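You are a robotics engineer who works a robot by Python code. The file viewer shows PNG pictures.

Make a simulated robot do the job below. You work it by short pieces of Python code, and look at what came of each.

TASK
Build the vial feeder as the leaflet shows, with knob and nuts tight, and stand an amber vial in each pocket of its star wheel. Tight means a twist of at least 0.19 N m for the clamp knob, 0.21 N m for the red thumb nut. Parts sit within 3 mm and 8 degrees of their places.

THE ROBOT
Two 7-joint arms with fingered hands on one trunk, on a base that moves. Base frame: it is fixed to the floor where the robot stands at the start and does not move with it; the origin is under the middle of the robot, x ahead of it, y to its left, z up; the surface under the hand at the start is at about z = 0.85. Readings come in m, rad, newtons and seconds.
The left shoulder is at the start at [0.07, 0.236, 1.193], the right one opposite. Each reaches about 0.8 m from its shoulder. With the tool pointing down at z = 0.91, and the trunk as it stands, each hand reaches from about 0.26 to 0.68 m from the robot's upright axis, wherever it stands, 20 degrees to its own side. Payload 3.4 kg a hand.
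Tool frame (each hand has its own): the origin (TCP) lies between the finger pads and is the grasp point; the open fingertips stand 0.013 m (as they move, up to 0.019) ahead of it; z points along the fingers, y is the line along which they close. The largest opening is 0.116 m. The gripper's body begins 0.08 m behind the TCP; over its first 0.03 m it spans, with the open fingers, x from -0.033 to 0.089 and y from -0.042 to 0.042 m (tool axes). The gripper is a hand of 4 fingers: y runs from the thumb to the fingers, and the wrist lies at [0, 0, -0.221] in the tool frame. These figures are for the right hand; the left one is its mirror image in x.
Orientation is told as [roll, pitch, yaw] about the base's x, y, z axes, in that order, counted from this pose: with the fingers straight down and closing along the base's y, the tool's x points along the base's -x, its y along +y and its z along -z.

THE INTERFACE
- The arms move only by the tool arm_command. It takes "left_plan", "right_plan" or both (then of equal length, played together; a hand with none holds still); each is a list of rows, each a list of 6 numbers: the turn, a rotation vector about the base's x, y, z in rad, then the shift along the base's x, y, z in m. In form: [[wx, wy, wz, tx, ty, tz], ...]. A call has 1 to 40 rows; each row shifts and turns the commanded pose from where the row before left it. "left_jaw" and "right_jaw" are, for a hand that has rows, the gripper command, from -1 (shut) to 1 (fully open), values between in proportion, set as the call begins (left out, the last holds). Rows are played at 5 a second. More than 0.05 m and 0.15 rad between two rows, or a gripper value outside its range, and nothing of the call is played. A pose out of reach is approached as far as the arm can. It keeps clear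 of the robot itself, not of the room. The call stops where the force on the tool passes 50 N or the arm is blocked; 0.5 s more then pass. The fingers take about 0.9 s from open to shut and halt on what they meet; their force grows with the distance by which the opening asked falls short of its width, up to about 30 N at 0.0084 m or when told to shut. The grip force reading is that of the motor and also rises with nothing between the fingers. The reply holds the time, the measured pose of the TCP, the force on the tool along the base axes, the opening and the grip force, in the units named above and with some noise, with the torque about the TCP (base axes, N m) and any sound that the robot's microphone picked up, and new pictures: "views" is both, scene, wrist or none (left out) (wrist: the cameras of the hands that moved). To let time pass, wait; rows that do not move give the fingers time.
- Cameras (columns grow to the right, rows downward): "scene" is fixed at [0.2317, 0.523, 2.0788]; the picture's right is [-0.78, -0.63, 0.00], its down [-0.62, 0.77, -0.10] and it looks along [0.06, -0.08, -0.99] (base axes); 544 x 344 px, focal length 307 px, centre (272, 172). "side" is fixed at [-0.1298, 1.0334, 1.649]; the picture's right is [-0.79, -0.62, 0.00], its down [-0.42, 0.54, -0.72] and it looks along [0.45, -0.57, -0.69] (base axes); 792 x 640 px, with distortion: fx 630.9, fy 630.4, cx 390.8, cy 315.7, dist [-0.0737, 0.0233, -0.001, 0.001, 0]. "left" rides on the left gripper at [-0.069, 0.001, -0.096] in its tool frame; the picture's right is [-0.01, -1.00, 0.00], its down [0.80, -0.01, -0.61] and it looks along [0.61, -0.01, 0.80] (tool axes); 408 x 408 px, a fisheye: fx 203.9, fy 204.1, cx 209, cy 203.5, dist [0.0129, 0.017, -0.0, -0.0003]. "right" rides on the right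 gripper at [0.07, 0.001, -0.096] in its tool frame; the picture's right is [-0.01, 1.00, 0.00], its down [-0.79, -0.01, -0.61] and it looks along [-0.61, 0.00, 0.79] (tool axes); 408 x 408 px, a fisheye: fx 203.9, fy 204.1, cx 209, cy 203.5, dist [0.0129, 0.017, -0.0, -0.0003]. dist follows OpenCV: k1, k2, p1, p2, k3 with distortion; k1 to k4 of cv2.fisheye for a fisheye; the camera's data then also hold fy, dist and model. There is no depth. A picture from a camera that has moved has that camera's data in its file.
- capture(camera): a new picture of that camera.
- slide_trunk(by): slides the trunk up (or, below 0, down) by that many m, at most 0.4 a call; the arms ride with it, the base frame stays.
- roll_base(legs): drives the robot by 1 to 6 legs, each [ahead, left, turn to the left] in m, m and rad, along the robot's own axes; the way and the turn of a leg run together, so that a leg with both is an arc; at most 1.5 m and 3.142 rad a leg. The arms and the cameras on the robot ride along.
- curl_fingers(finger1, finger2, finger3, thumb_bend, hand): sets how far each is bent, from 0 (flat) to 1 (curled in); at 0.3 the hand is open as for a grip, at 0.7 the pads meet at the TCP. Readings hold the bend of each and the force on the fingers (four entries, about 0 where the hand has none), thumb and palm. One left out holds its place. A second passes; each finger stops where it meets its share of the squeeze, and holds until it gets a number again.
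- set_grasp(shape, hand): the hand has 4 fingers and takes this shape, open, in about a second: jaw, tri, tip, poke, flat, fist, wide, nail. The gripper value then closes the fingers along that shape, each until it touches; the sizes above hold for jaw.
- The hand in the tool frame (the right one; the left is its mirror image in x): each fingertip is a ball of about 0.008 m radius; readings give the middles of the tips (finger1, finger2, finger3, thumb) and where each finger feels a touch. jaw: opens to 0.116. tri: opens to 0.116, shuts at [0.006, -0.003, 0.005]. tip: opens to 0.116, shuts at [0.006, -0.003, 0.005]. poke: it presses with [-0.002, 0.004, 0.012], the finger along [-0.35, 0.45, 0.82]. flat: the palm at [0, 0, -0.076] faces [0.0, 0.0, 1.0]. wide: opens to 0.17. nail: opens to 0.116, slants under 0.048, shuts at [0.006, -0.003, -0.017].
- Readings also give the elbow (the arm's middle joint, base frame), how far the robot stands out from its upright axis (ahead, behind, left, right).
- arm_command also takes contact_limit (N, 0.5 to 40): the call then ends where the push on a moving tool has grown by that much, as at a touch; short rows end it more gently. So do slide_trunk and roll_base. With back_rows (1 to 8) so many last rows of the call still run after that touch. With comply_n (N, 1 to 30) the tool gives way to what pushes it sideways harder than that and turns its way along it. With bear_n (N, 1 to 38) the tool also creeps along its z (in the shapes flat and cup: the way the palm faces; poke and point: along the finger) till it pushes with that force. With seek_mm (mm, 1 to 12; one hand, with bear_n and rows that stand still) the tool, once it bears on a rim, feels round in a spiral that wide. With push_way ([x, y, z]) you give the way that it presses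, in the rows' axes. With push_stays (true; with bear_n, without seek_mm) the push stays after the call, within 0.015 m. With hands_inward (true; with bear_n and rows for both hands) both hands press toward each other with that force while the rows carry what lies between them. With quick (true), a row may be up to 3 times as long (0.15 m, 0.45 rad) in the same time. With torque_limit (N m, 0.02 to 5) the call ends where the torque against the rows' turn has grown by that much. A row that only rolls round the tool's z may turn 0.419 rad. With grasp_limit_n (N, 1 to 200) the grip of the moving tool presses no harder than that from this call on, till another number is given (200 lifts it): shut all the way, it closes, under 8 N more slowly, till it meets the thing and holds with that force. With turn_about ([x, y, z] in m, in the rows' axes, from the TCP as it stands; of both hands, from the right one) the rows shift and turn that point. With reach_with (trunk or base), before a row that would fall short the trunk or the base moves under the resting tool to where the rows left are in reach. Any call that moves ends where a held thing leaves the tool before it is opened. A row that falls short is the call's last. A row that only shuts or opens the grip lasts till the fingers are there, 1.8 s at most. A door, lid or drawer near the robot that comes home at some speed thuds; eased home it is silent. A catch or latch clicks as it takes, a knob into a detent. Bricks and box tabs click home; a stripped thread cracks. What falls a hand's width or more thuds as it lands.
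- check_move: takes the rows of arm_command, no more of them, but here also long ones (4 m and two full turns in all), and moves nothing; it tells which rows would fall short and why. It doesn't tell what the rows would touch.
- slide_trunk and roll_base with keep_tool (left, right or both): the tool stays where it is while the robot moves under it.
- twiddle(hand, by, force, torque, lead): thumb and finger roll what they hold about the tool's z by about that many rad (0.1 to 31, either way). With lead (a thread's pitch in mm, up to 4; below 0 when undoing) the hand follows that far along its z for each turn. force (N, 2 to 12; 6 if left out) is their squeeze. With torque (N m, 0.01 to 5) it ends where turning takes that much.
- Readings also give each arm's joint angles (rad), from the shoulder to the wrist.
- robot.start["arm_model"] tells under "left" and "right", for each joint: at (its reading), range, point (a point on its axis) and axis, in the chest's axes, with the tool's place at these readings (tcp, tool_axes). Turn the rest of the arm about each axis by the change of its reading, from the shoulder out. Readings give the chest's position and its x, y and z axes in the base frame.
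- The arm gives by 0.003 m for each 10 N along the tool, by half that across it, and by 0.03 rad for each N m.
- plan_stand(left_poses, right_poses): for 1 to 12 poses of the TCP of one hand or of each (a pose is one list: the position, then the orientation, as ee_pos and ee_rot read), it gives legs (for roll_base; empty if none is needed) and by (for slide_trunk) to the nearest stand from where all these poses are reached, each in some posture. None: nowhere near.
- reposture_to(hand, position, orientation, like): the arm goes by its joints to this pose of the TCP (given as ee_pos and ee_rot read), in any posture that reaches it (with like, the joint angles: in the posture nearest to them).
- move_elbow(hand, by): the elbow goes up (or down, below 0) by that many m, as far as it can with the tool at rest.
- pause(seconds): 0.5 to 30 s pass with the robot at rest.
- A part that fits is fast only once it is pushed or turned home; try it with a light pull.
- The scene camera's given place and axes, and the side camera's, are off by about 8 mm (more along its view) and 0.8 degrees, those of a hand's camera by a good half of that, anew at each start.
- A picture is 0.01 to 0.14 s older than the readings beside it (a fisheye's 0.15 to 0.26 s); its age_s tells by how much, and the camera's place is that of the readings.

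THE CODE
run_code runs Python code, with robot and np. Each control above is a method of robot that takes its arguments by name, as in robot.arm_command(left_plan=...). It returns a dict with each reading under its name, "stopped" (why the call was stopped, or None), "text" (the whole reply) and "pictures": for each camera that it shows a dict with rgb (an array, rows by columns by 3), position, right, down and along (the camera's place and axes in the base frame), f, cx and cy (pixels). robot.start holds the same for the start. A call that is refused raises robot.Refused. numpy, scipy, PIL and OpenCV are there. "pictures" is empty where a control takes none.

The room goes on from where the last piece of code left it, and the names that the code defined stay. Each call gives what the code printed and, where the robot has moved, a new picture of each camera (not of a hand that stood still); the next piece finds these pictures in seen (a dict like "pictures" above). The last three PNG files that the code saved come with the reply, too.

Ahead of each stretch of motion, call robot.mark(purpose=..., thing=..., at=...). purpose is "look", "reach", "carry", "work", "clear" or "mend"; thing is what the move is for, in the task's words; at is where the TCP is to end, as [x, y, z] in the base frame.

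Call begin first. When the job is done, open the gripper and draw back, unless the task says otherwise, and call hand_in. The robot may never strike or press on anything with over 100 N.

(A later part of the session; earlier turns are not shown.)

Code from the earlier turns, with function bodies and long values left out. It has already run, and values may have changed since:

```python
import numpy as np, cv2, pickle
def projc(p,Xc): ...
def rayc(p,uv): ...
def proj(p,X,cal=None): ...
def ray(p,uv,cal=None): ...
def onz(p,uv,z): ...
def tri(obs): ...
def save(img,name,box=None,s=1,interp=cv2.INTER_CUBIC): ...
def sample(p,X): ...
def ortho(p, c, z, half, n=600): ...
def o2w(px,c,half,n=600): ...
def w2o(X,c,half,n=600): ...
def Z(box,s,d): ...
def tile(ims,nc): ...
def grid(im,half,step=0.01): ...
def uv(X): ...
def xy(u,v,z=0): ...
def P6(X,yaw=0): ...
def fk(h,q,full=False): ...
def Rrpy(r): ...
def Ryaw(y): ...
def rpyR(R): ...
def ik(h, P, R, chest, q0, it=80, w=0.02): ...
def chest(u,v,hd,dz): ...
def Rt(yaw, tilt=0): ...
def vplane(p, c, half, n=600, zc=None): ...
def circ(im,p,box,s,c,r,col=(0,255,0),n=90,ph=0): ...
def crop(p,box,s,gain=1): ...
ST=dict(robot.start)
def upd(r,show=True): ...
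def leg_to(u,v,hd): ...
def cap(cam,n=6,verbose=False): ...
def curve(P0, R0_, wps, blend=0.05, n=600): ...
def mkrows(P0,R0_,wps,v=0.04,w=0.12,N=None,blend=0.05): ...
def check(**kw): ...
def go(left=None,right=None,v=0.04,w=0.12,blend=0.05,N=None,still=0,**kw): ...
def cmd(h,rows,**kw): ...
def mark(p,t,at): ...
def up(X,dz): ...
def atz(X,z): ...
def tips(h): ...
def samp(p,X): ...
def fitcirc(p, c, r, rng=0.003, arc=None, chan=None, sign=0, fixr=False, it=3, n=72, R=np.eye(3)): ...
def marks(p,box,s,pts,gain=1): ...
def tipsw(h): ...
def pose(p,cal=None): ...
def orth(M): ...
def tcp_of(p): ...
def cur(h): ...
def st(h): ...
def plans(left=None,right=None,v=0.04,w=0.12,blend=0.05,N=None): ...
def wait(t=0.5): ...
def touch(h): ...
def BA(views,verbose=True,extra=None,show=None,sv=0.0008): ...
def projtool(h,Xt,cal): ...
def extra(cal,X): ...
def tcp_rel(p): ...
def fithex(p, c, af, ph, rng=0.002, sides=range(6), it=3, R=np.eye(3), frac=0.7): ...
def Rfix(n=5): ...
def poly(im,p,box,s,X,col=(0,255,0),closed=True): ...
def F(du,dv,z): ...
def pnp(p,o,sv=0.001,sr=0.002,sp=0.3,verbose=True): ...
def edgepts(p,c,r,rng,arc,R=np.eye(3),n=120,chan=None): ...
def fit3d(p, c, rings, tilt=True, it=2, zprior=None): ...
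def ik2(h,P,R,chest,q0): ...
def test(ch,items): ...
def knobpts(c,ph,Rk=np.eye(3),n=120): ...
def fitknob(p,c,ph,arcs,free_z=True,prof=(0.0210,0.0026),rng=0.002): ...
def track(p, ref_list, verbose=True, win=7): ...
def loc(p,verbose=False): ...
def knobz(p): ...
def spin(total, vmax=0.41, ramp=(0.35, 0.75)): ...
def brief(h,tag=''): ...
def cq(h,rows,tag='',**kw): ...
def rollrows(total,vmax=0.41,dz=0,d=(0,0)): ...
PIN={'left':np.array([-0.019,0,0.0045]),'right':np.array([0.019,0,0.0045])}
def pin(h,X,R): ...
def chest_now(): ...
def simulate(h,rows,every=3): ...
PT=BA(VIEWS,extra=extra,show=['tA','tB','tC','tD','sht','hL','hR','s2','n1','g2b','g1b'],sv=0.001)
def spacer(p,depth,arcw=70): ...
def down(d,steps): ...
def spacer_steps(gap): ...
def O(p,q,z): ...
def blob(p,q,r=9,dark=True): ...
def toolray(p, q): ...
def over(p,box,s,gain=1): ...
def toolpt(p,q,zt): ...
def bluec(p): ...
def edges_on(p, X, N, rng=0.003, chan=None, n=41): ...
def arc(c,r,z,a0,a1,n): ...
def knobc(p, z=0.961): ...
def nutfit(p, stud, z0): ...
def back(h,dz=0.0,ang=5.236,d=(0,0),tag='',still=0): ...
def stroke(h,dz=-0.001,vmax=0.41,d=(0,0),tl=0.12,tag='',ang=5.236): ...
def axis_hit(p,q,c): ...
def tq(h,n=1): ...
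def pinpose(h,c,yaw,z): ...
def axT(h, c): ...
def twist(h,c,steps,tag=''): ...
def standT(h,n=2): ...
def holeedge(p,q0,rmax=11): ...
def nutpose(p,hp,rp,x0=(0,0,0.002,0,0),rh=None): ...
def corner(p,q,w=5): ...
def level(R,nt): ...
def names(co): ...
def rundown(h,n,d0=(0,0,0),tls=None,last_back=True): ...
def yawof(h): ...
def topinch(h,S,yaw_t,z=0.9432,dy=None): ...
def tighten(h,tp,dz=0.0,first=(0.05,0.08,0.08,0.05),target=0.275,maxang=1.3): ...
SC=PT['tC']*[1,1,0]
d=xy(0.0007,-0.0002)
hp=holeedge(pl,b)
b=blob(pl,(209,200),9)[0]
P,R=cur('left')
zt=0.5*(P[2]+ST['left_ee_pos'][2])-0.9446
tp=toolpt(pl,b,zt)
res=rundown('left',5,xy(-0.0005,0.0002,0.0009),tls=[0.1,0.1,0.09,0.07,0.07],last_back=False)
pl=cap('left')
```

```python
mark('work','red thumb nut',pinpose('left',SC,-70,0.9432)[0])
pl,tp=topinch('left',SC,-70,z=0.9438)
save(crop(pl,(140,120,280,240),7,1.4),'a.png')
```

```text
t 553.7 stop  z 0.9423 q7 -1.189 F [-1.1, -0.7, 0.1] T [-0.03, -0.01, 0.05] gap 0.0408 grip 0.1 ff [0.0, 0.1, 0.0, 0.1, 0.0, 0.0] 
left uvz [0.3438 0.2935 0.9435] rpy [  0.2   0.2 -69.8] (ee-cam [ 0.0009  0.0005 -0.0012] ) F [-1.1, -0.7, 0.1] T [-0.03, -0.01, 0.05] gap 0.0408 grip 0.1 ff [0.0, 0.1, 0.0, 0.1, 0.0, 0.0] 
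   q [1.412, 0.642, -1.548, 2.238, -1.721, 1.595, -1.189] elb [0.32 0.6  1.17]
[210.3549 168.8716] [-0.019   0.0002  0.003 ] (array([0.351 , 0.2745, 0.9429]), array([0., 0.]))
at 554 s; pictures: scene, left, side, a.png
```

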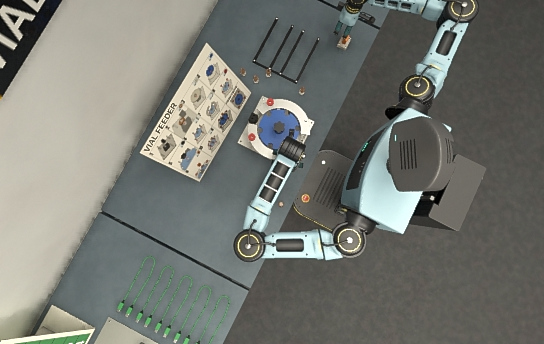

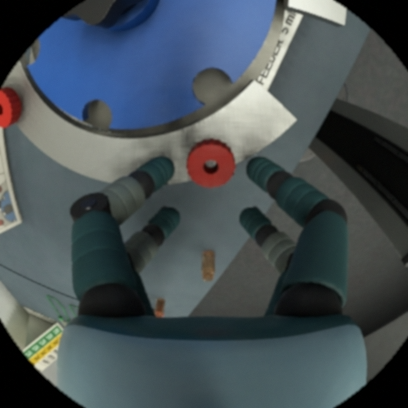

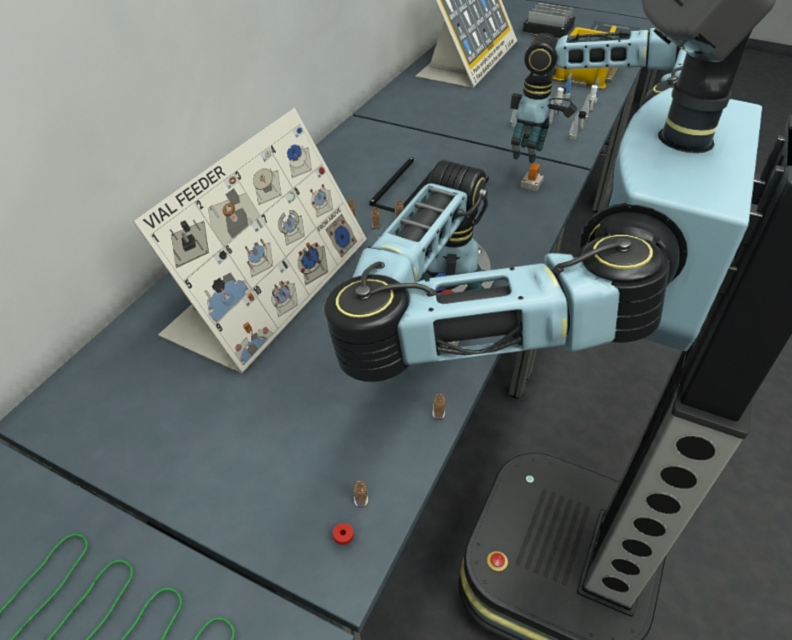

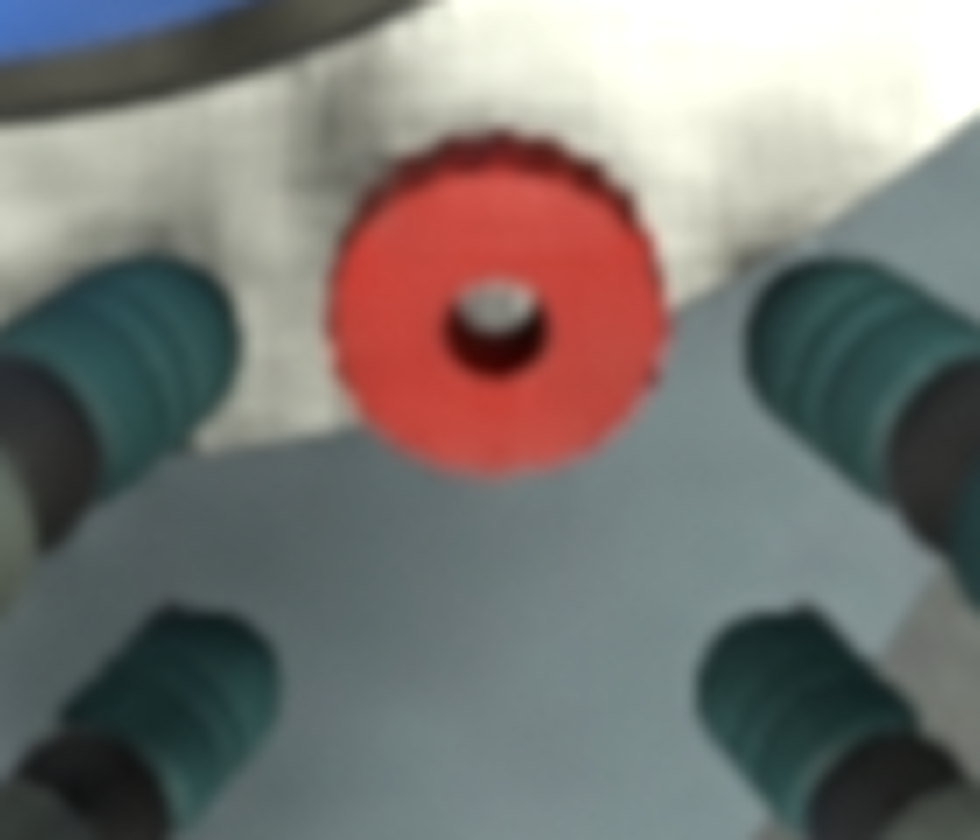

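```python
tp=toolpt(pl,(210.5,166.3),0.0025); print(tp)
def tighten(h,tp,dz=0.0,first=(0.05,0.08,0.08,0.05),target=0.285,maxang=1.3):
    P,R=cur(h); d=R@((tp-PIN[h])*[1,1,0])
    cq(h,[[0,0,0,float(d[0]),float(d[1]),dz],[0]*6],jaw=-0.8,grasp_limit_n=22); print(ST[h+'_touch'])
    steps=list(first); tot=0; hist=[]
    while tot<maxang:
        r=twist(h,None,steps); tot+=sum(steps)
        P,R=cur(h); t_=axT(h,np.array(ST[h+'_ee_pos'])+R@(PIN[h]*[1,1,0])); hist.append((round(tot,2),float(t_)))
        if t_>target-0.01 or r['stopped'] or abs(ST[h+'_joint angles'][6])>2.85: break
        need=np.clip((target+0.015-t_)/0.7,0.08,0.26); n=int(np.ceil(need/0.06)); steps=[need/n]*n
    print(hist); return hist
plB=pl
hist=tighten('left',tp)
print(standT('left',1))
pl=cap('left'); save(np.hstack([crop(plB,(140,120,280,240),6,1.4),crop(pl,(140,120,280,240),6,1.4)]),'a.png')
```

```text
[-0.0209  0.0001  0.0025]
 t 554.7 stop  z 0.9435 q7 -1.19 F [-2.8, 0.9, 0.6] T [0.09, 0.03, -0.01] gap 0.0222 grip 22.5 ff [18.8, 0.0, 0.1, 0.0, 20.8, 0.1] 
[[-0.0194, 0.013, 0.0036], None, None, [-0.018, -0.0138, 0.0045]]
 t 556.1 stop  z 0.9417 q7 -1.464 F [-4.6, 0.1, -1.2] T [0.0, 0.0, 0.17] gap 0.0211 grip 22.1 ff [20.8, 0.0, 0.0, 0.1, 24.1, 0.0] 
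   axis torque 0.231 mean F [-3.64, -0.26, -0.06] tips [[-0.0187, 0.0184, 0.005], [-0.0196, -0.0194, 0.0039]]
 t 557.1 stop  z 0.9422 q7 -1.559 F [-4.2, 1.5, -0.5] T [0.02, -0.02, 0.16] gap 0.0211 grip 21.8 ff [21.5, 0.0, 0.0, 0.0, 23.5, 0.0] 
   axis torque 0.215 mean F [-3.39, 1.11, 0.27] tips [[-0.0187, 0.0184, 0.005], [-0.0196, -0.0194, 0.0039]]
 t 558.5 stop  z 0.9467 q7 -1.689 F [-1.5, 5.8, 10.5] T [-0.1, -0.01, 0.02] gap 0.0199 grip 21.7 ff [20.6, 0.1, 0.0, 0.1, 33.6, 0.0] 
   axis torque 0.037 mean F [-2.26, 5.98, 5.05] tips [[-0.0186, 0.0113, 0.0026], [-0.0186, -0.014, 0.0013]]
 t 560.5 stop  z 0.9484 q7 -1.957 F [-0.2, 7.0, 13.1] T [-0.19, -0.01, 0.25] gap 0.0183 grip 21.9 ff [25.7, 0.0, 0.0, 0.0, 23.0, 0.0] 
   axis torque 0.241 mean F [-0.1, 5.92, 12.17] tips [[-0.0186, 0.0113, 0.0026], [-0.0195, -0.0136, 0.0022]]
 t 561.4 stop  z 0.9488 q7 -2.03 F [-0.2, 5.8, 11.4] T [-0.11, 0.11, 0.26] gap 0.0183 grip 21.7 ff [23.2, 0.0, 0.0, 0.1, 24.5, 0.1] 
   axis torque 0.263 mean F [0.71, 5.62, 12.16] tips [[-0.0186, 0.0113, 0.0026], [-0.0195, -0.0136, 0.0022]]
 t 562.3 stop  z 0.9488 q7 -2.115 F [0.3, 4.3, 11.7] T [-0.19, 0.08, 0.35] gap 0.0183 grip 21.9 ff [24.8, 0.0, 0.1, 0.0, 23.6, 0.1] 
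   axis torque 0.368 mean F [-0.01, 4.07, 11.17] tips [[-0.0186, 0.0113, 0.0026], [-0.0195, -0.0136, 0.0022]]
[(0.26, 0.237), (np.float64(0.35), 0.218), (np.float64(0.47), 0.052), (np.float64(0.73), 0.269), (np.float64(0.81), 0.271), (np.float64(0.89), 0.374)]
[np.float64(0.323)]
at 563 s; pictures: scene, left, side, a.png
```

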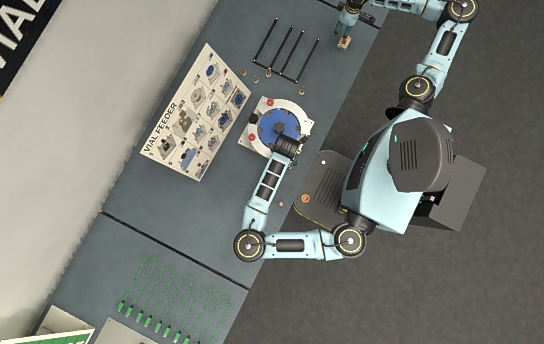

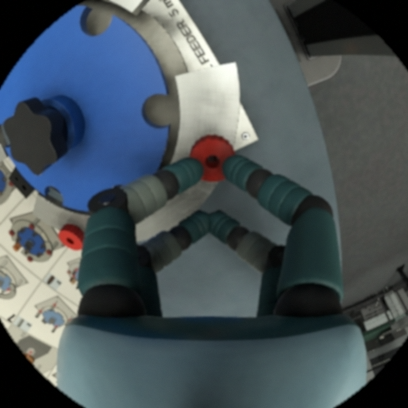

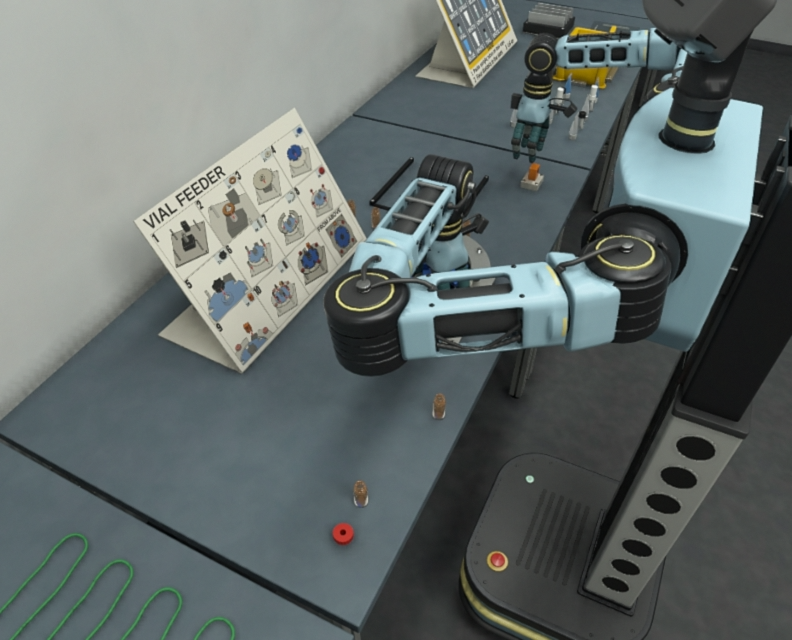

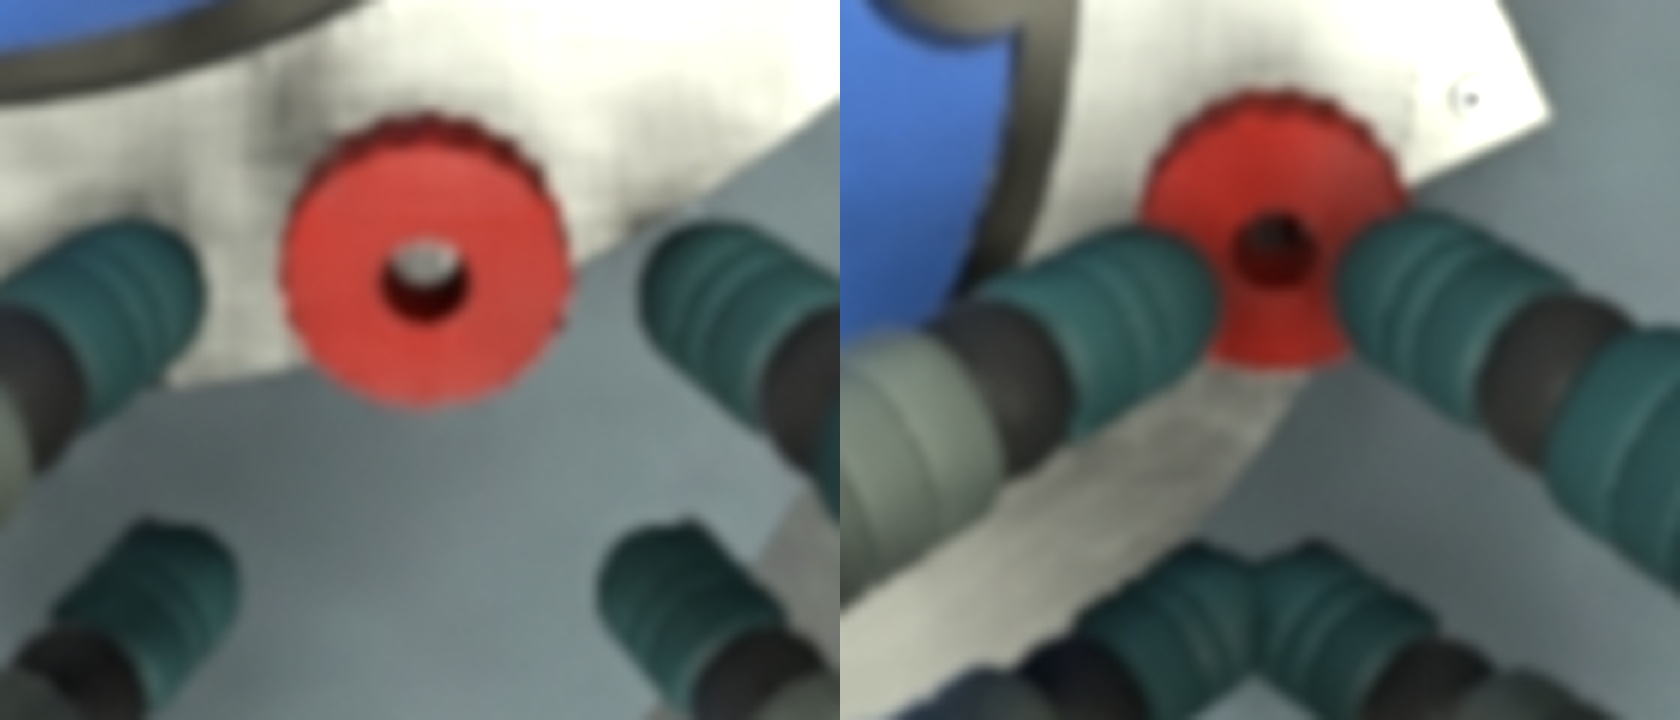

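```python
P,R=cur('left'); y0=yawof('left'); print(y0)
WL=[(P+[0,0,0.035],R,0.015),(xy(0.385,0.45,0.985),Rt(-30)),(xy(0.3237,0.6966,0.97),Rt(88)),(xy(0.3237,0.6966,0.905),Rt(90))]
check(left=WL,w=0.145)
pp=plans(left=WL,w=0.145); print(len(pp['left_plan']))
mark('reach','red thumb nut',xy(0.3237,0.6966,0.866))
r=cq('left',[[0,0,0,0,0,0.002]]+list(pp['left_plan'])+[[0]*6]*2,jaw=-0.42); st('left')
pl=cap('left'); ps=cap('side')
save(marks(pl,(0,0,408,408),2,{k:PT[k] for k in ['n4']},1.2),'a.png'); save(crop(ps,(345,205,505,325),7,1.2),'s.png')
```

```text
-119.5394490126128
32 rows; every row is in reach
left fingertips at the last pose, as now bent (base frame): [[0.159, 0.764, 0.898], [0.172, 0.727, 0.9], [0.182, 0.729, 0.9], [0.184, 0.77, 0.898]]
32
 t 570.6 stop  z 0.9024 q7 0.183 F [-0.4, -0.2, 0.1] T [0.03, -0.04, 0.02] gap 0.0349 grip 0.1 ff [0.0, 0.0, 0.0, 0.0, 0.1, 0.0] 
left uvz [0.3245 0.6957 0.902 ] rpy [-0.3  0.2 89. ] (ee-cam [-0.0007  0.      0.0004] ) F [-0.4, -0.2, 0.1] T [0.03, -0.04, 0.02] gap 0.0349 grip 0.1 ff [0.0, 0.0, 0.0, 0.0, 0.1, 0.0] 
   q [1.388, 1.894, -1.676, 2.08, -1.655, 1.293, 0.183] elb [0.03 0.73 1.21]
at 571 s; pictures: scene, left, side, a.png, s.png
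```

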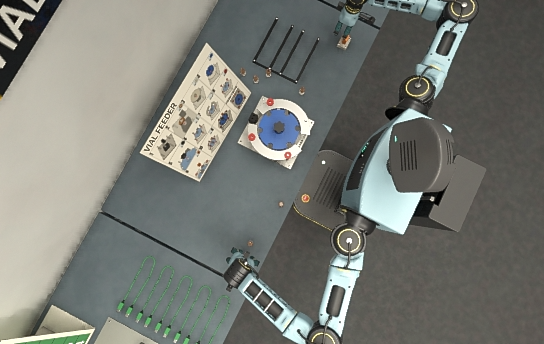

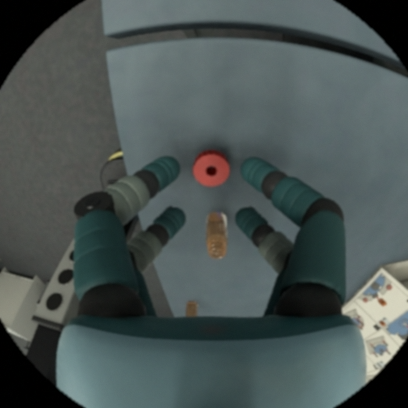

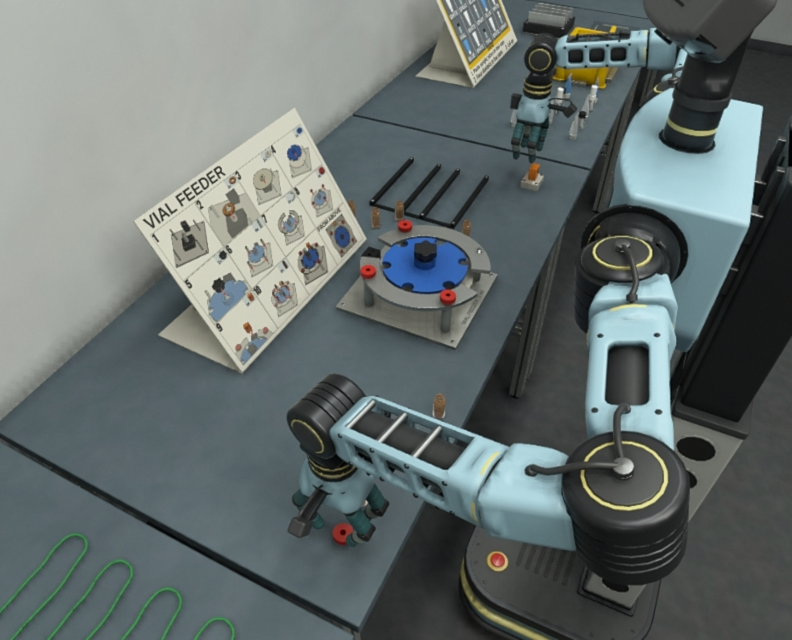

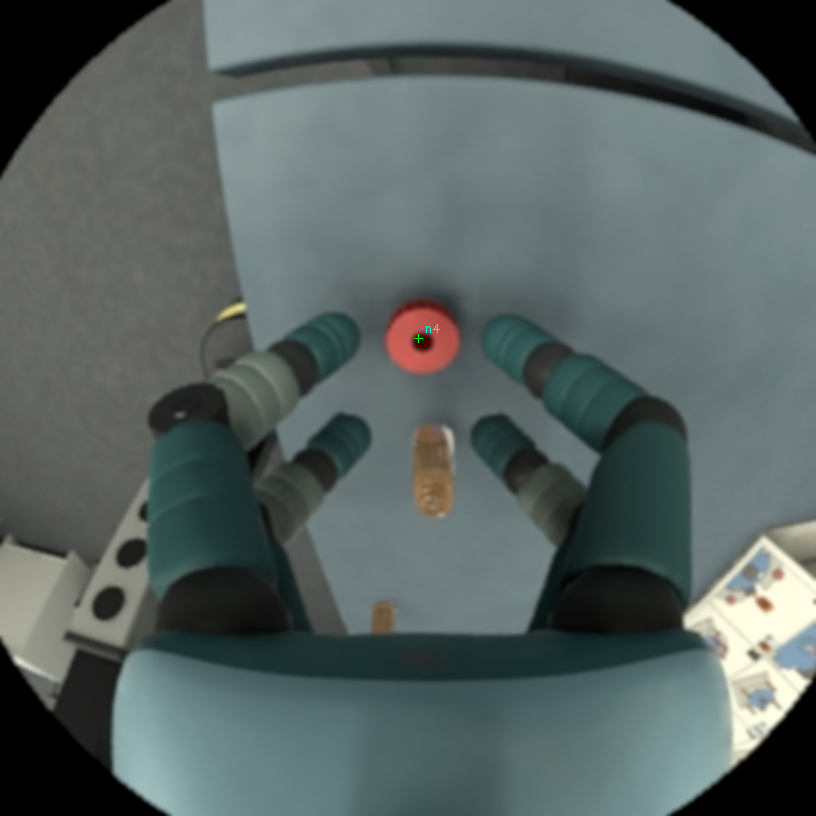

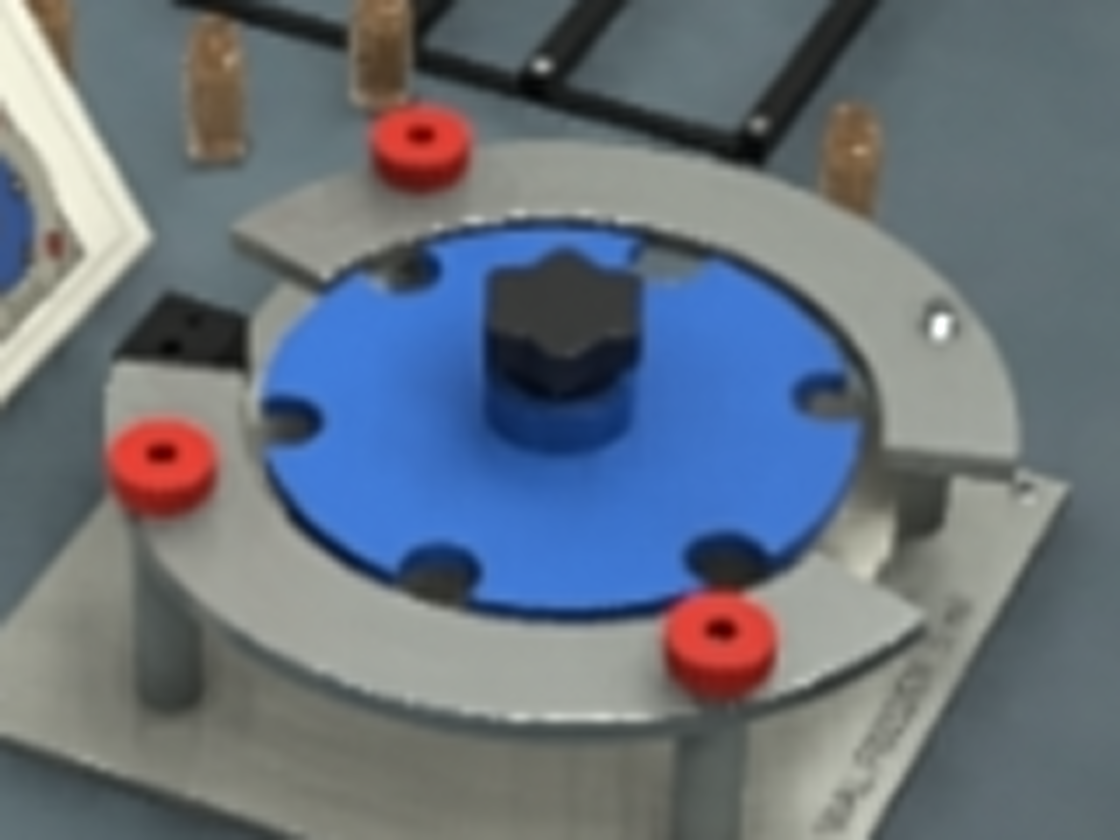

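```python
pv6c=pl
for k_,z_ in (('A',0.9405),('C',0.9405),('D',0.9405)):
    b=blob(ps,proj(ps,PT['t'+k_]*[1,1,0]+[0,0,z_])[0],3)[0]; print(k_,axis_hit(ps,b,PT['t'+k_]))
b=blob(pl,(211,170.5),7)[0]; Pl,Rl=cur('left'); zt=0.5*(Pl[2]+ST['left_ee_pos'][2])-0.8644; tp=toolpt(pl,b,zt); print(b,tp,uv(Pl+Rl@tp))
tgt=Pl+Rl@(tp*[1,1,0])+[0,0,-(zt-0.001)]
go(left=[(tgt+[0,0,0.018],Rt(90)),(tgt,Rt(90))],v=0.012,still=1,left_jaw=-0.55)
pl=cap('left'); b=blob(pl,(210,199),9)[0]; tp=toolpt(pl,b,0.001); print(b,tp)
P,R=cur('left'); d=R@(tp*[1,1,0])*0.8
if np.linalg.norm(tp[:2])<0.004:
    r=cq('left',[[0,0,0,d[0],d[1],0],[0]*6,[0]*6],jaw=-0.97,grasp_limit_n=14); print(tips('left'))
    mark('carry','red thumb nut',xy(0.3506,0.1215,0.946))
    r=cq('left',[[0,0,0,0,0,z] for z in (0.004,0.01,0.015,0.01,0)]); print(tips('left'))
    pl=cap('left'); b=blob(pl,(210,199),9)[0]; print(b,toolpt(pl,b,0.001)); hp=holeedge(pl,b); c,n=nutpose(pl,hp,[],x0=(0,0,0.001,0,0))
save(crop(pl,(160,145,260,245),8,1.5),'a.png')
WL=[(xy(0.335,0.67,0.96),Rt(92)),(xy(0.385,0.43,0.99),Rt(110)),(xy(0.352,0.15,0.99),Rt(130)),(xy(0.3506,0.1215,0.955),Rt(132))]
check(left=WL); simulate('left',plans(left=WL)['left_plan'],3)
```

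```text
A (array([0.5043, 0.1215, 0.9394]), array([0.0008, 0.0004]))
C (array([0.3518, 0.2748, 0.9427]), array([0.0009, 0.0003]))
D (array([0.5047, 0.2745, 0.9425]), array([0.0007, 0.0004]))
[210.9943 170.5085] [ 0.0002 -0.0003  0.0378] [0.325  0.6954 0.8642]
t 572.1 stopped: None
left uvz [0.3231 0.6956 0.8669] rpy [ 0.2 -0.1 90.2] (ee-cam [-0.0015 -0.0009 -0.0009] ) F [-0.6, 0.0, -0.1] T [0.0, 0.0, -0.02] gap 0.026 grip 0.0 ff [0.0, 0.0, 0.0, 0.0, 0.0, 0.1] 
   q [1.33, 1.841, -1.742, 2.04, -1.703, 1.185, 0.227] elb [0.04 0.73 1.21]
[212.1964 196.0161] [-0.0019 -0.001   0.001 ]
 t 573.2 stop  z 0.8663 q7 0.223 F [-0.5, 0.0, 0.6] T [-0.02, -0.01, 0.0] gap 0.0 grip 7.7 ff [1.2, 1.8, 1.0, 0.0, 1.8, 0.1] 
[[-0.0193  0.0091  0.0049]
 [ 0.0191  0.0091  0.0054]
 [ 0.0192 -0.0094  0.0049]
 [-0.0183 -0.007   0.005 ]]
 t 574.7 stop  z 0.9038 q7 0.204 F [0.7, -0.5, 0.5] T [0.0, -0.03, 0.0] gap 0.0 grip 13.9 ff [0.0, 0.0, 0.1, 0.1, 0.0, 0.0] 
[[-0.0187  0.0047  0.0033]
 [ 0.0196  0.0053  0.0037]
 [ 0.0191 -0.0026  0.0017]
 [-0.019  -0.0034  0.0036]]
[208.2846 199.5976] [0.0007 0.0013 0.001 ]
top [0.0008 0.0014 0.0009] tilt x,y deg [ 1.9 -0.2] rh 0.00403 bottom [0.0004 0.0015 0.0134] rms 0.45
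19 rows; every row is in reach
left fingertips at the last pose, as now bent (base frame): [[0.302, 0.199, 0.95], [0.332, 0.175, 0.949], [0.336, 0.181, 0.951], [0.306, 0.205, 0.95]]
0 tcp [0.325 0.693 0.915] wr [0.326 0.693 1.136] elb [0.03 0.72 1.21] q [ 1.37  1.89 -1.62  2.08 -1.64  1.33  0.21] 0.0
3 tcp [0.347 0.614 0.967] wr [0.347 0.614 1.188] elb [0.07 0.73 1.21] q [ 1.44  1.76 -1.49  2.24 -1.58  1.51  0.59] 0.0
6 tcp [0.369 0.508 0.98 ] wr [0.369 0.508 1.202] elb [0.15 0.72 1.2 ] q [ 1.47  1.45 -1.46  2.31 -1.57  1.58  1.12] 0.0
9 tcp [0.381 0.401 0.99 ] wr [0.381 0.401 1.211] elb [0.25 0.68 1.19] q [ 1.5   1.05 -1.46  2.26 -1.57  1.63  1.61] 0.0
12 tcp [0.369 0.293 0.99 ] wr [0.369 0.293 1.211] elb [0.32 0.59 1.19] q [ 1.52  0.64 -1.48  2.15 -1.58  1.64  2.04] 0.0
15 tcp [0.356 0.185 0.989] wr [0.356 0.185 1.211] elb [0.36 0.49 1.19] q [ 1.53  0.24 -1.51  1.91 -1.59  1.63  2.34] 0.0
18 tcp [0.351 0.122 0.955] wr [0.351 0.122 1.176] elb [0.36 0.43 1.18] q [ 1.48  0.01 -1.57  1.69 -1.66  1.58  2.43] 0.0
at 575 s; pictures: scene, left, side, a.png
```

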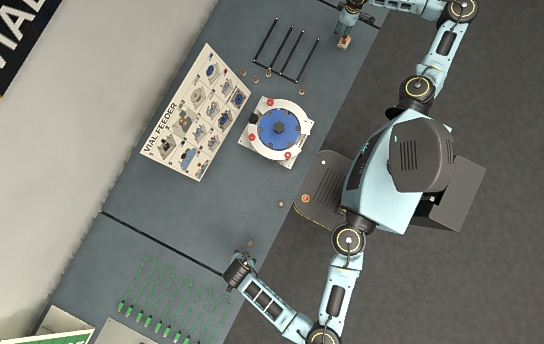

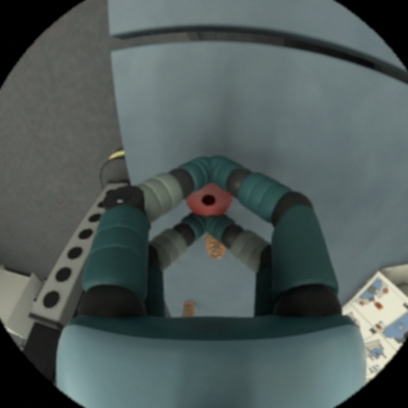

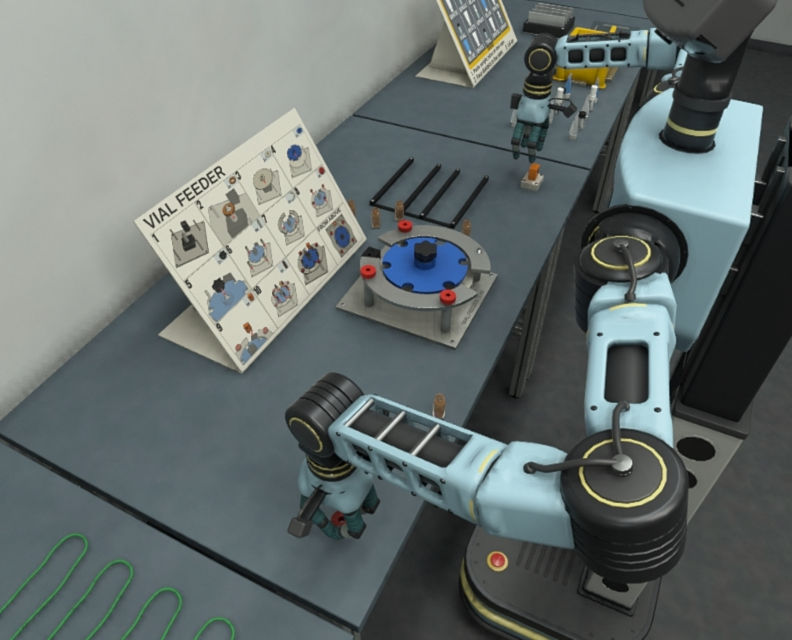

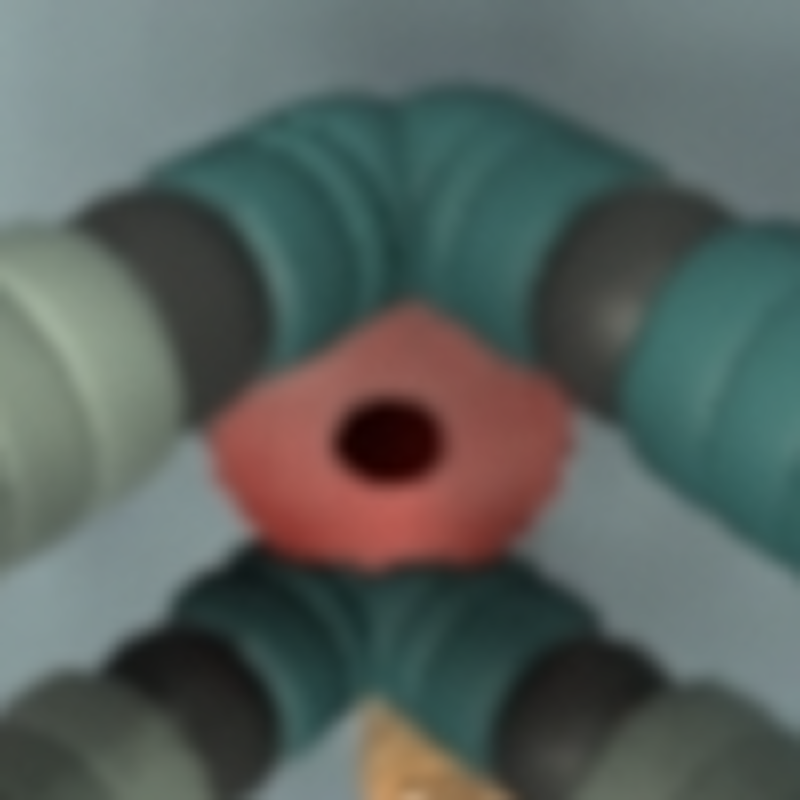

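```python
SB=PT['tB']*[1,1,0]
WL=[(xy(0.335,0.67,0.96),Rt(92)),(xy(0.385,0.43,0.99),Rt(115)),(xy(0.352,0.15,0.99),Rt(141)),(xy(0.3506,0.1215,0.975),Rt(144),0.02),(xy(0.3506,0.1215,0.955),Rt(144))]
go(left=WL,still=2)
pl=cap('left'); b=blob(pl,(209,199),9)[0]; print(b,toolpt(pl,b,0.001)); hp=holeedge(pl,b); c,n=nutpose(pl,hp,[],x0=(0,0,0.001,0,0)); print(tips('left'))
M={k:PT[k] for k in ['tA','tB','tC','tD','pNL','pNR','pFL','pFR','hL','hR','bB','r4','r8']}
save(marks(pl,(0,0,408,408),2.5,M,1.2),'a.png'); save(crop(pl,(160,145,260,245),8,1.5),'b.png')
ps=cap('side'); save(over(ps,(440,210,520,290),10,1.3),'s.png')
```

```text
t 579.7 stopped: None
left uvz [0.3514 0.1214 0.9544] rpy [ -0.1   0.5 144.1] (ee-cam [ 0.0004 -0.0014 -0.0012] ) F [0.2, 0.4, -0.7] T [-0.05, 0.01, 0.0] gap 0.0 grip 14.4 ff [0.0, 0.0, 0.0, 0.0, 0.0, 0.0] 
   q [1.484, 0.0, -1.557, 1.702, -1.663, 1.592, 2.651] elb [0.36 0.43 1.17]
[209.6229 200.1717] [0.0011 0.0005 0.001 ]
top [-0.0003  0.0008 -0.0007] tilt x,y deg [-0.9  0.5] rh 0.00399 bottom [-0.0001  0.0007  0.0118] rms 1.12
[[-0.0199  0.0029  0.0035]
 [ 0.0196  0.0053  0.0037]
 [ 0.0191 -0.0026  0.0017]
 [-0.019  -0.0034  0.0036]]
at 580 s; pictures: scene, left, side, a.png, b.png, s.png
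```

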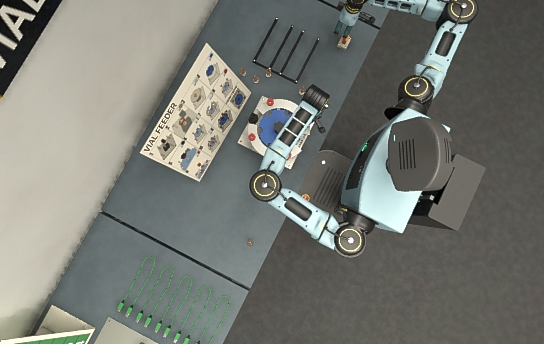

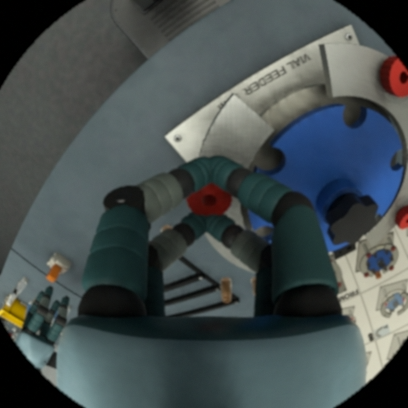

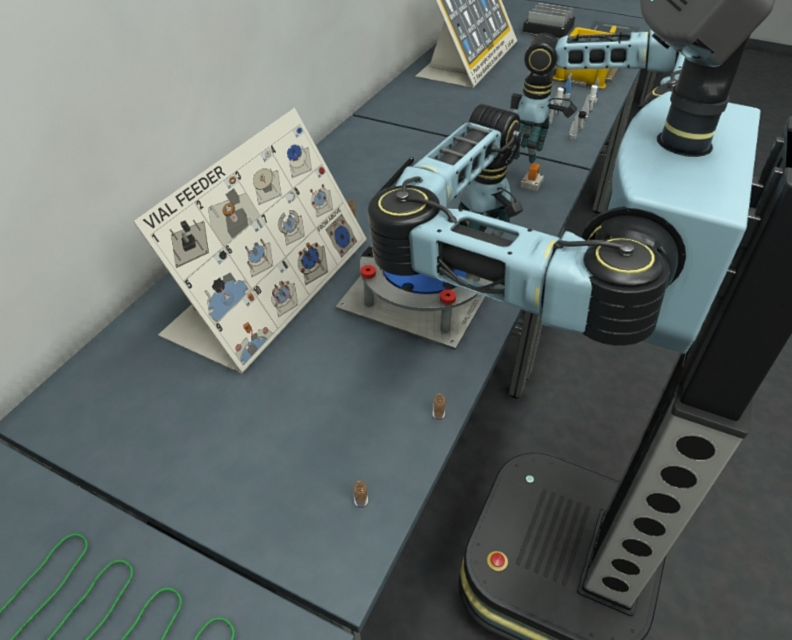

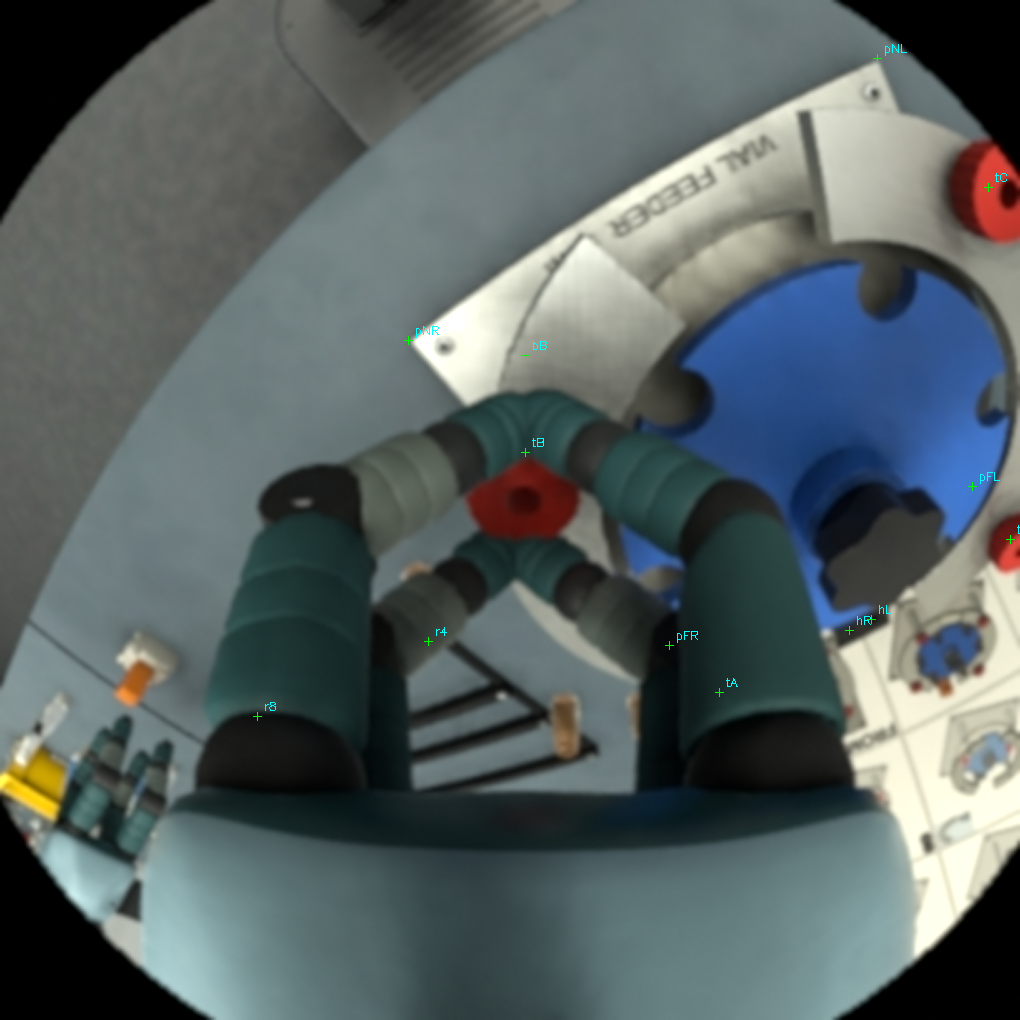

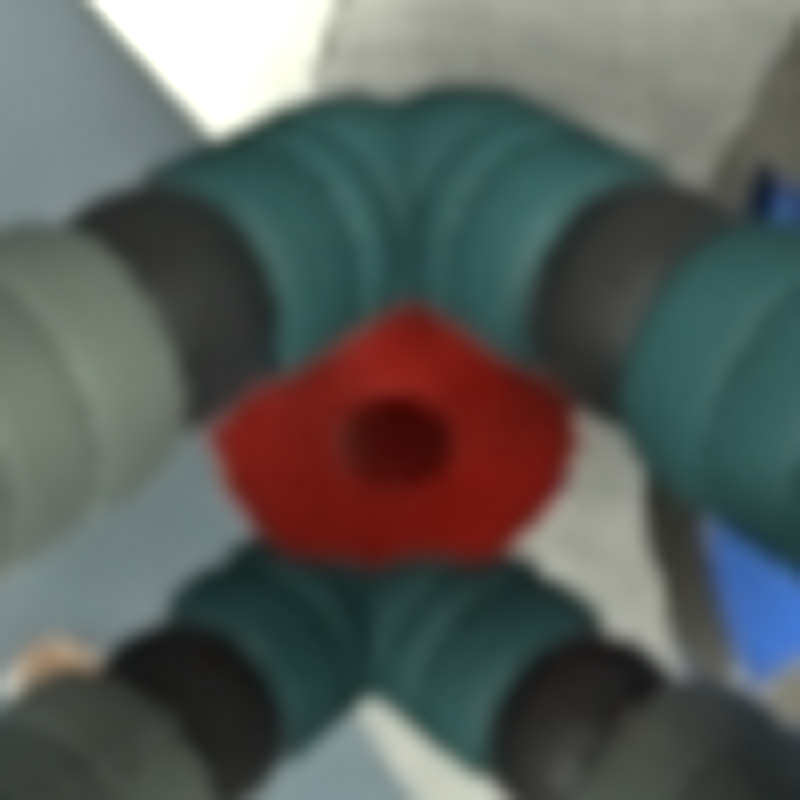

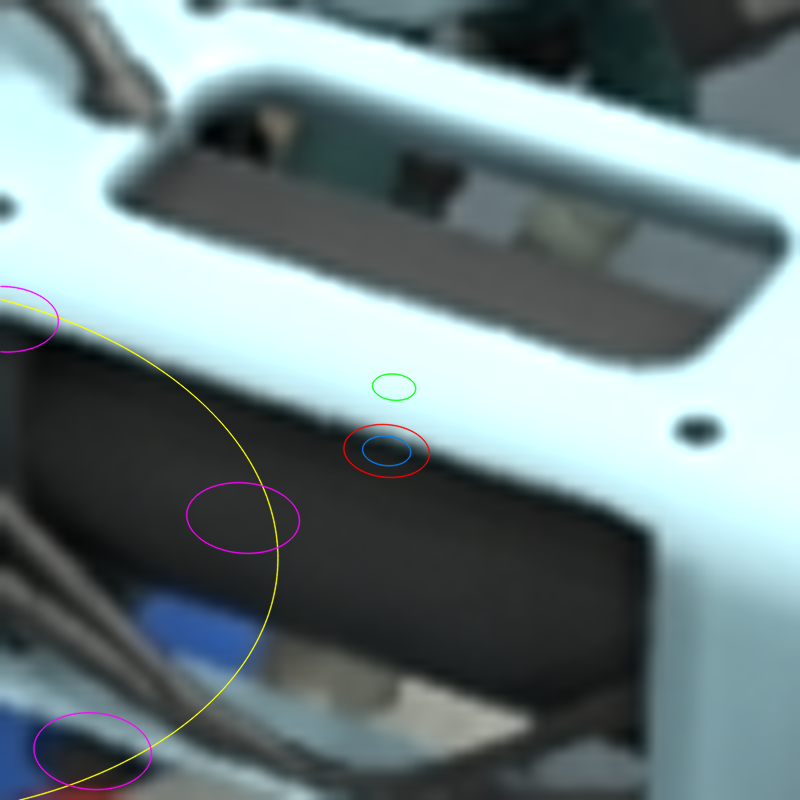

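```python
r=cq('left',down(xy(-0.0003,0.0008),[0.002,0.002,0.001,0.001,0.001,0.001,0.001,0.001,0.001,0.001]),contact_limit=1.8)
st('left')
pl=cap('left'); b=blob(pl,(209,199),9)[0]; print(b,toolpt(pl,b,0.001)); hp=holeedge(pl,b); c,n=nutpose(pl,hp,[],x0=(0,0,0.001,0,0)); print(tips('left'))
save(crop(pl,(160,145,260,245),8,1.5),'b.png')
```

```text
t 581.8 stop stopped in row 8 (left hand): the force on the tool changed by as much z 0.9443 q7 2.651 F [1.2, -2.1, -0.6] T [0.02, 0.03, 0.02] gap 0.0 grip 14.5 ff [0.0, 0.0, 0.1, 0.1, 0.0, 0.0] 
   {'stopped in row 8 (left hand)': "the force on the tool changed by as much as was asked; the commanded pose now lies on the row's line, as far along as the tool got"}
left uvz [0.3504 0.1219 0.9455] rpy [  0.    0.3 144.1] (ee-cam [ 0.0009 -0.0002 -0.0012] ) F [1.2, -2.1, -0.6] T [0.02, 0.03, 0.02] gap 0.0 grip 14.5 ff [0.0, 0.0, 0.1, 0.1, 0.0, 0.0] 
   q [1.471, 0.007, -1.573, 1.707, -1.677, 1.578, 2.651] elb [0.36 0.43 1.17]
[209.6871 199.9032] [0.0009 0.0005 0.001 ]
top [-0.0008  0.0009 -0.0013] tilt x,y deg [-10.5   0.6] rh 0.00359 bottom [0.0014 0.0008 0.011 ] rms 1.53
[[-0.0199  0.0029  0.0035]
 [ 0.0196  0.0053  0.0037]
 [ 0.0191 -0.0026  0.0017]
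 [-0.019  -0.0034  0.0036]]
at 582 s; pictures: scene, left, side, b.png
```

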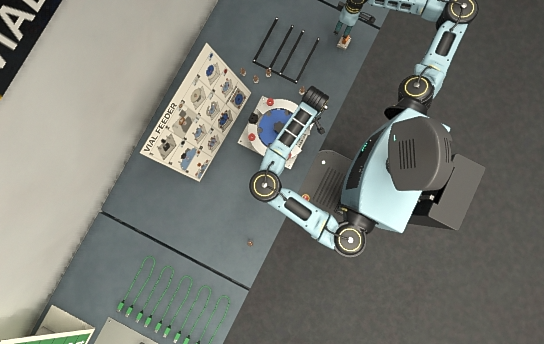

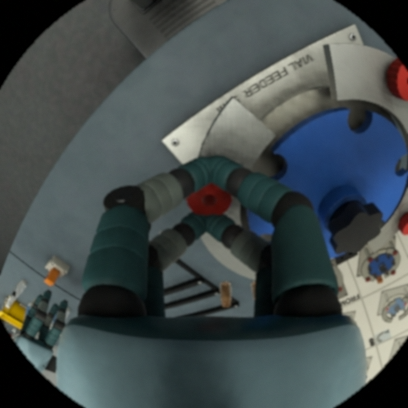

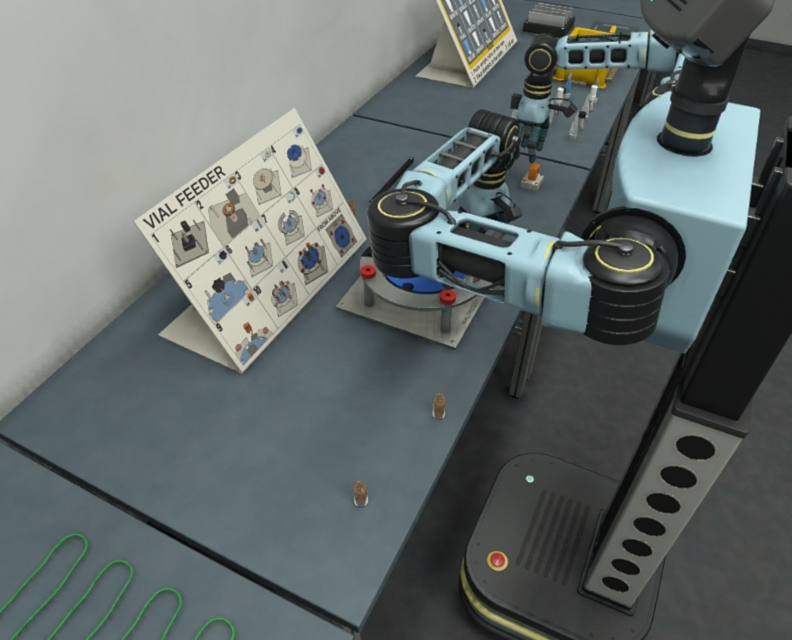

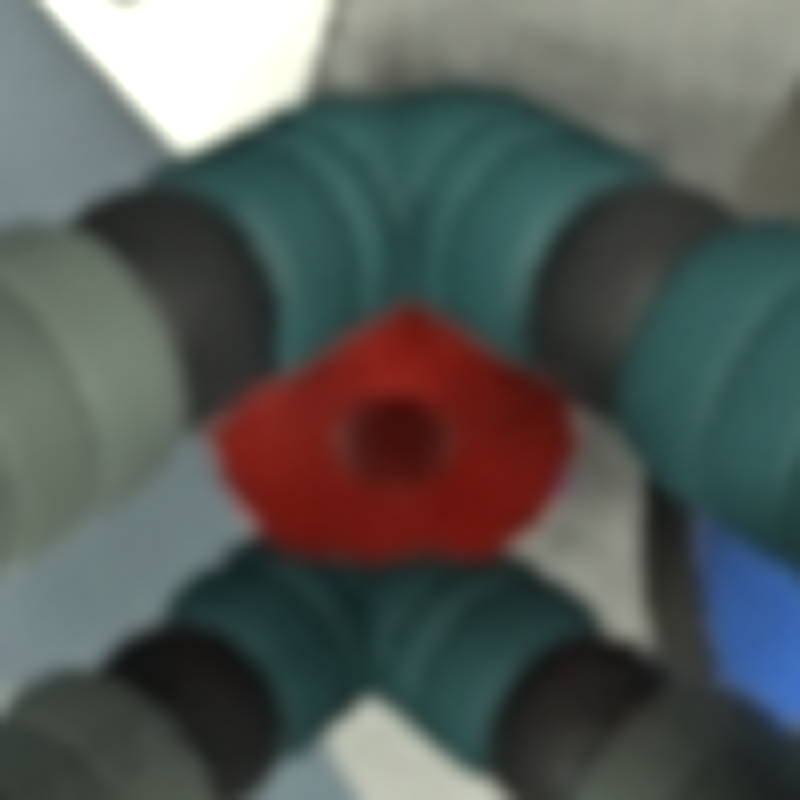

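```python
mark('work','red thumb nut',xy(0.3506,0.1215,0.9435))
r=cq('left',[[0,0,0,0.0003,-0.0005,0]]+[[0]*6]*2+rollrows(-5.236,0.33),bear_n=2.5,torque_limit=0.12)
st('left'); print(tips('left'))
if not r['stopped']:
    zz=0.5*(cur('left')[0][2]+ST['left_ee_pos'][2])
    r=cq('left',[[0,0,0,0,0,float(np.clip(0.9442-zz,0,0.003))]]+rollrows(5.236)+[[0]*6]*2,jaw=-0.65); st('left')
pl=cap('left'); b=blob(pl,(209,200),9)[0]; P,R=cur('left'); zt=0.5*(P[2]+ST['left_ee_pos'][2])-0.9446; tp=toolpt(pl,b,zt); print(b,tp,axis_hit(pl,b,SB))
save(crop(pl,(160,145,260,245),8,1.5),'b.png')
```

```text
t 586.7 stop  z 0.9439 q7 -2.585 F [0.2, 1.3, 1.2] T [-0.03, 0.03, 0.01] gap 0.0 grip 14.3 ff [0.0, 0.0, 0.1, 0.0, 0.0, 0.0] 
left uvz [0.3513 0.1222 0.9445] rpy [  -0.1    0.3 -156. ] (ee-cam [-0.0003 -0.0013 -0.0006] ) F [0.2, 1.3, 1.2] T [-0.03, 0.03, 0.01] gap 0.0 grip 14.3 ff [0.0, 0.0, 0.1, 0.0, 0.0, 0.0] 
   q [1.56, -0.007, -1.648, 1.695, -1.595, 1.497, -2.585] elb [0.36 0.43 1.19]
[[-0.0199  0.0029  0.0035]
 [ 0.0196  0.0053  0.0037]
 [ 0.0191 -0.0026  0.0017]
 [-0.019  -0.0034  0.0036]]
 t 591.2 stop  z 0.9421 q7 2.653 F [-0.5, 0.4, 0.6] T [0.01, 0.0, 0.02] gap 0.0202 grip 0.1 ff [0.1, 0.1, 0.0, 0.0, 0.0, 0.0] 
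left uvz [0.3497 0.1226 0.944 ] rpy [ -0.3   0.3 143.9] (ee-cam [ 0.     -0.0016 -0.0019] ) F [-0.5, 0.4, 0.6] T [0.01, 0.0, 0.02] gap 0.0202 grip 0.1 ff [0.1, 0.1, 0.0, 0.0, 0.0, 0.0] 
   q [1.499, 0.002, -1.597, 1.703, -1.653, 1.553, 2.653] elb [0.36 0.43 1.17]
[210.6494 201.2582] [ 0.0001 -0.0001 -0.0016] (array([0.3508, 0.1218, 0.9438]), array([0.0002, 0.0003]))
at 591 s; pictures: scene, left, side, b.png
```

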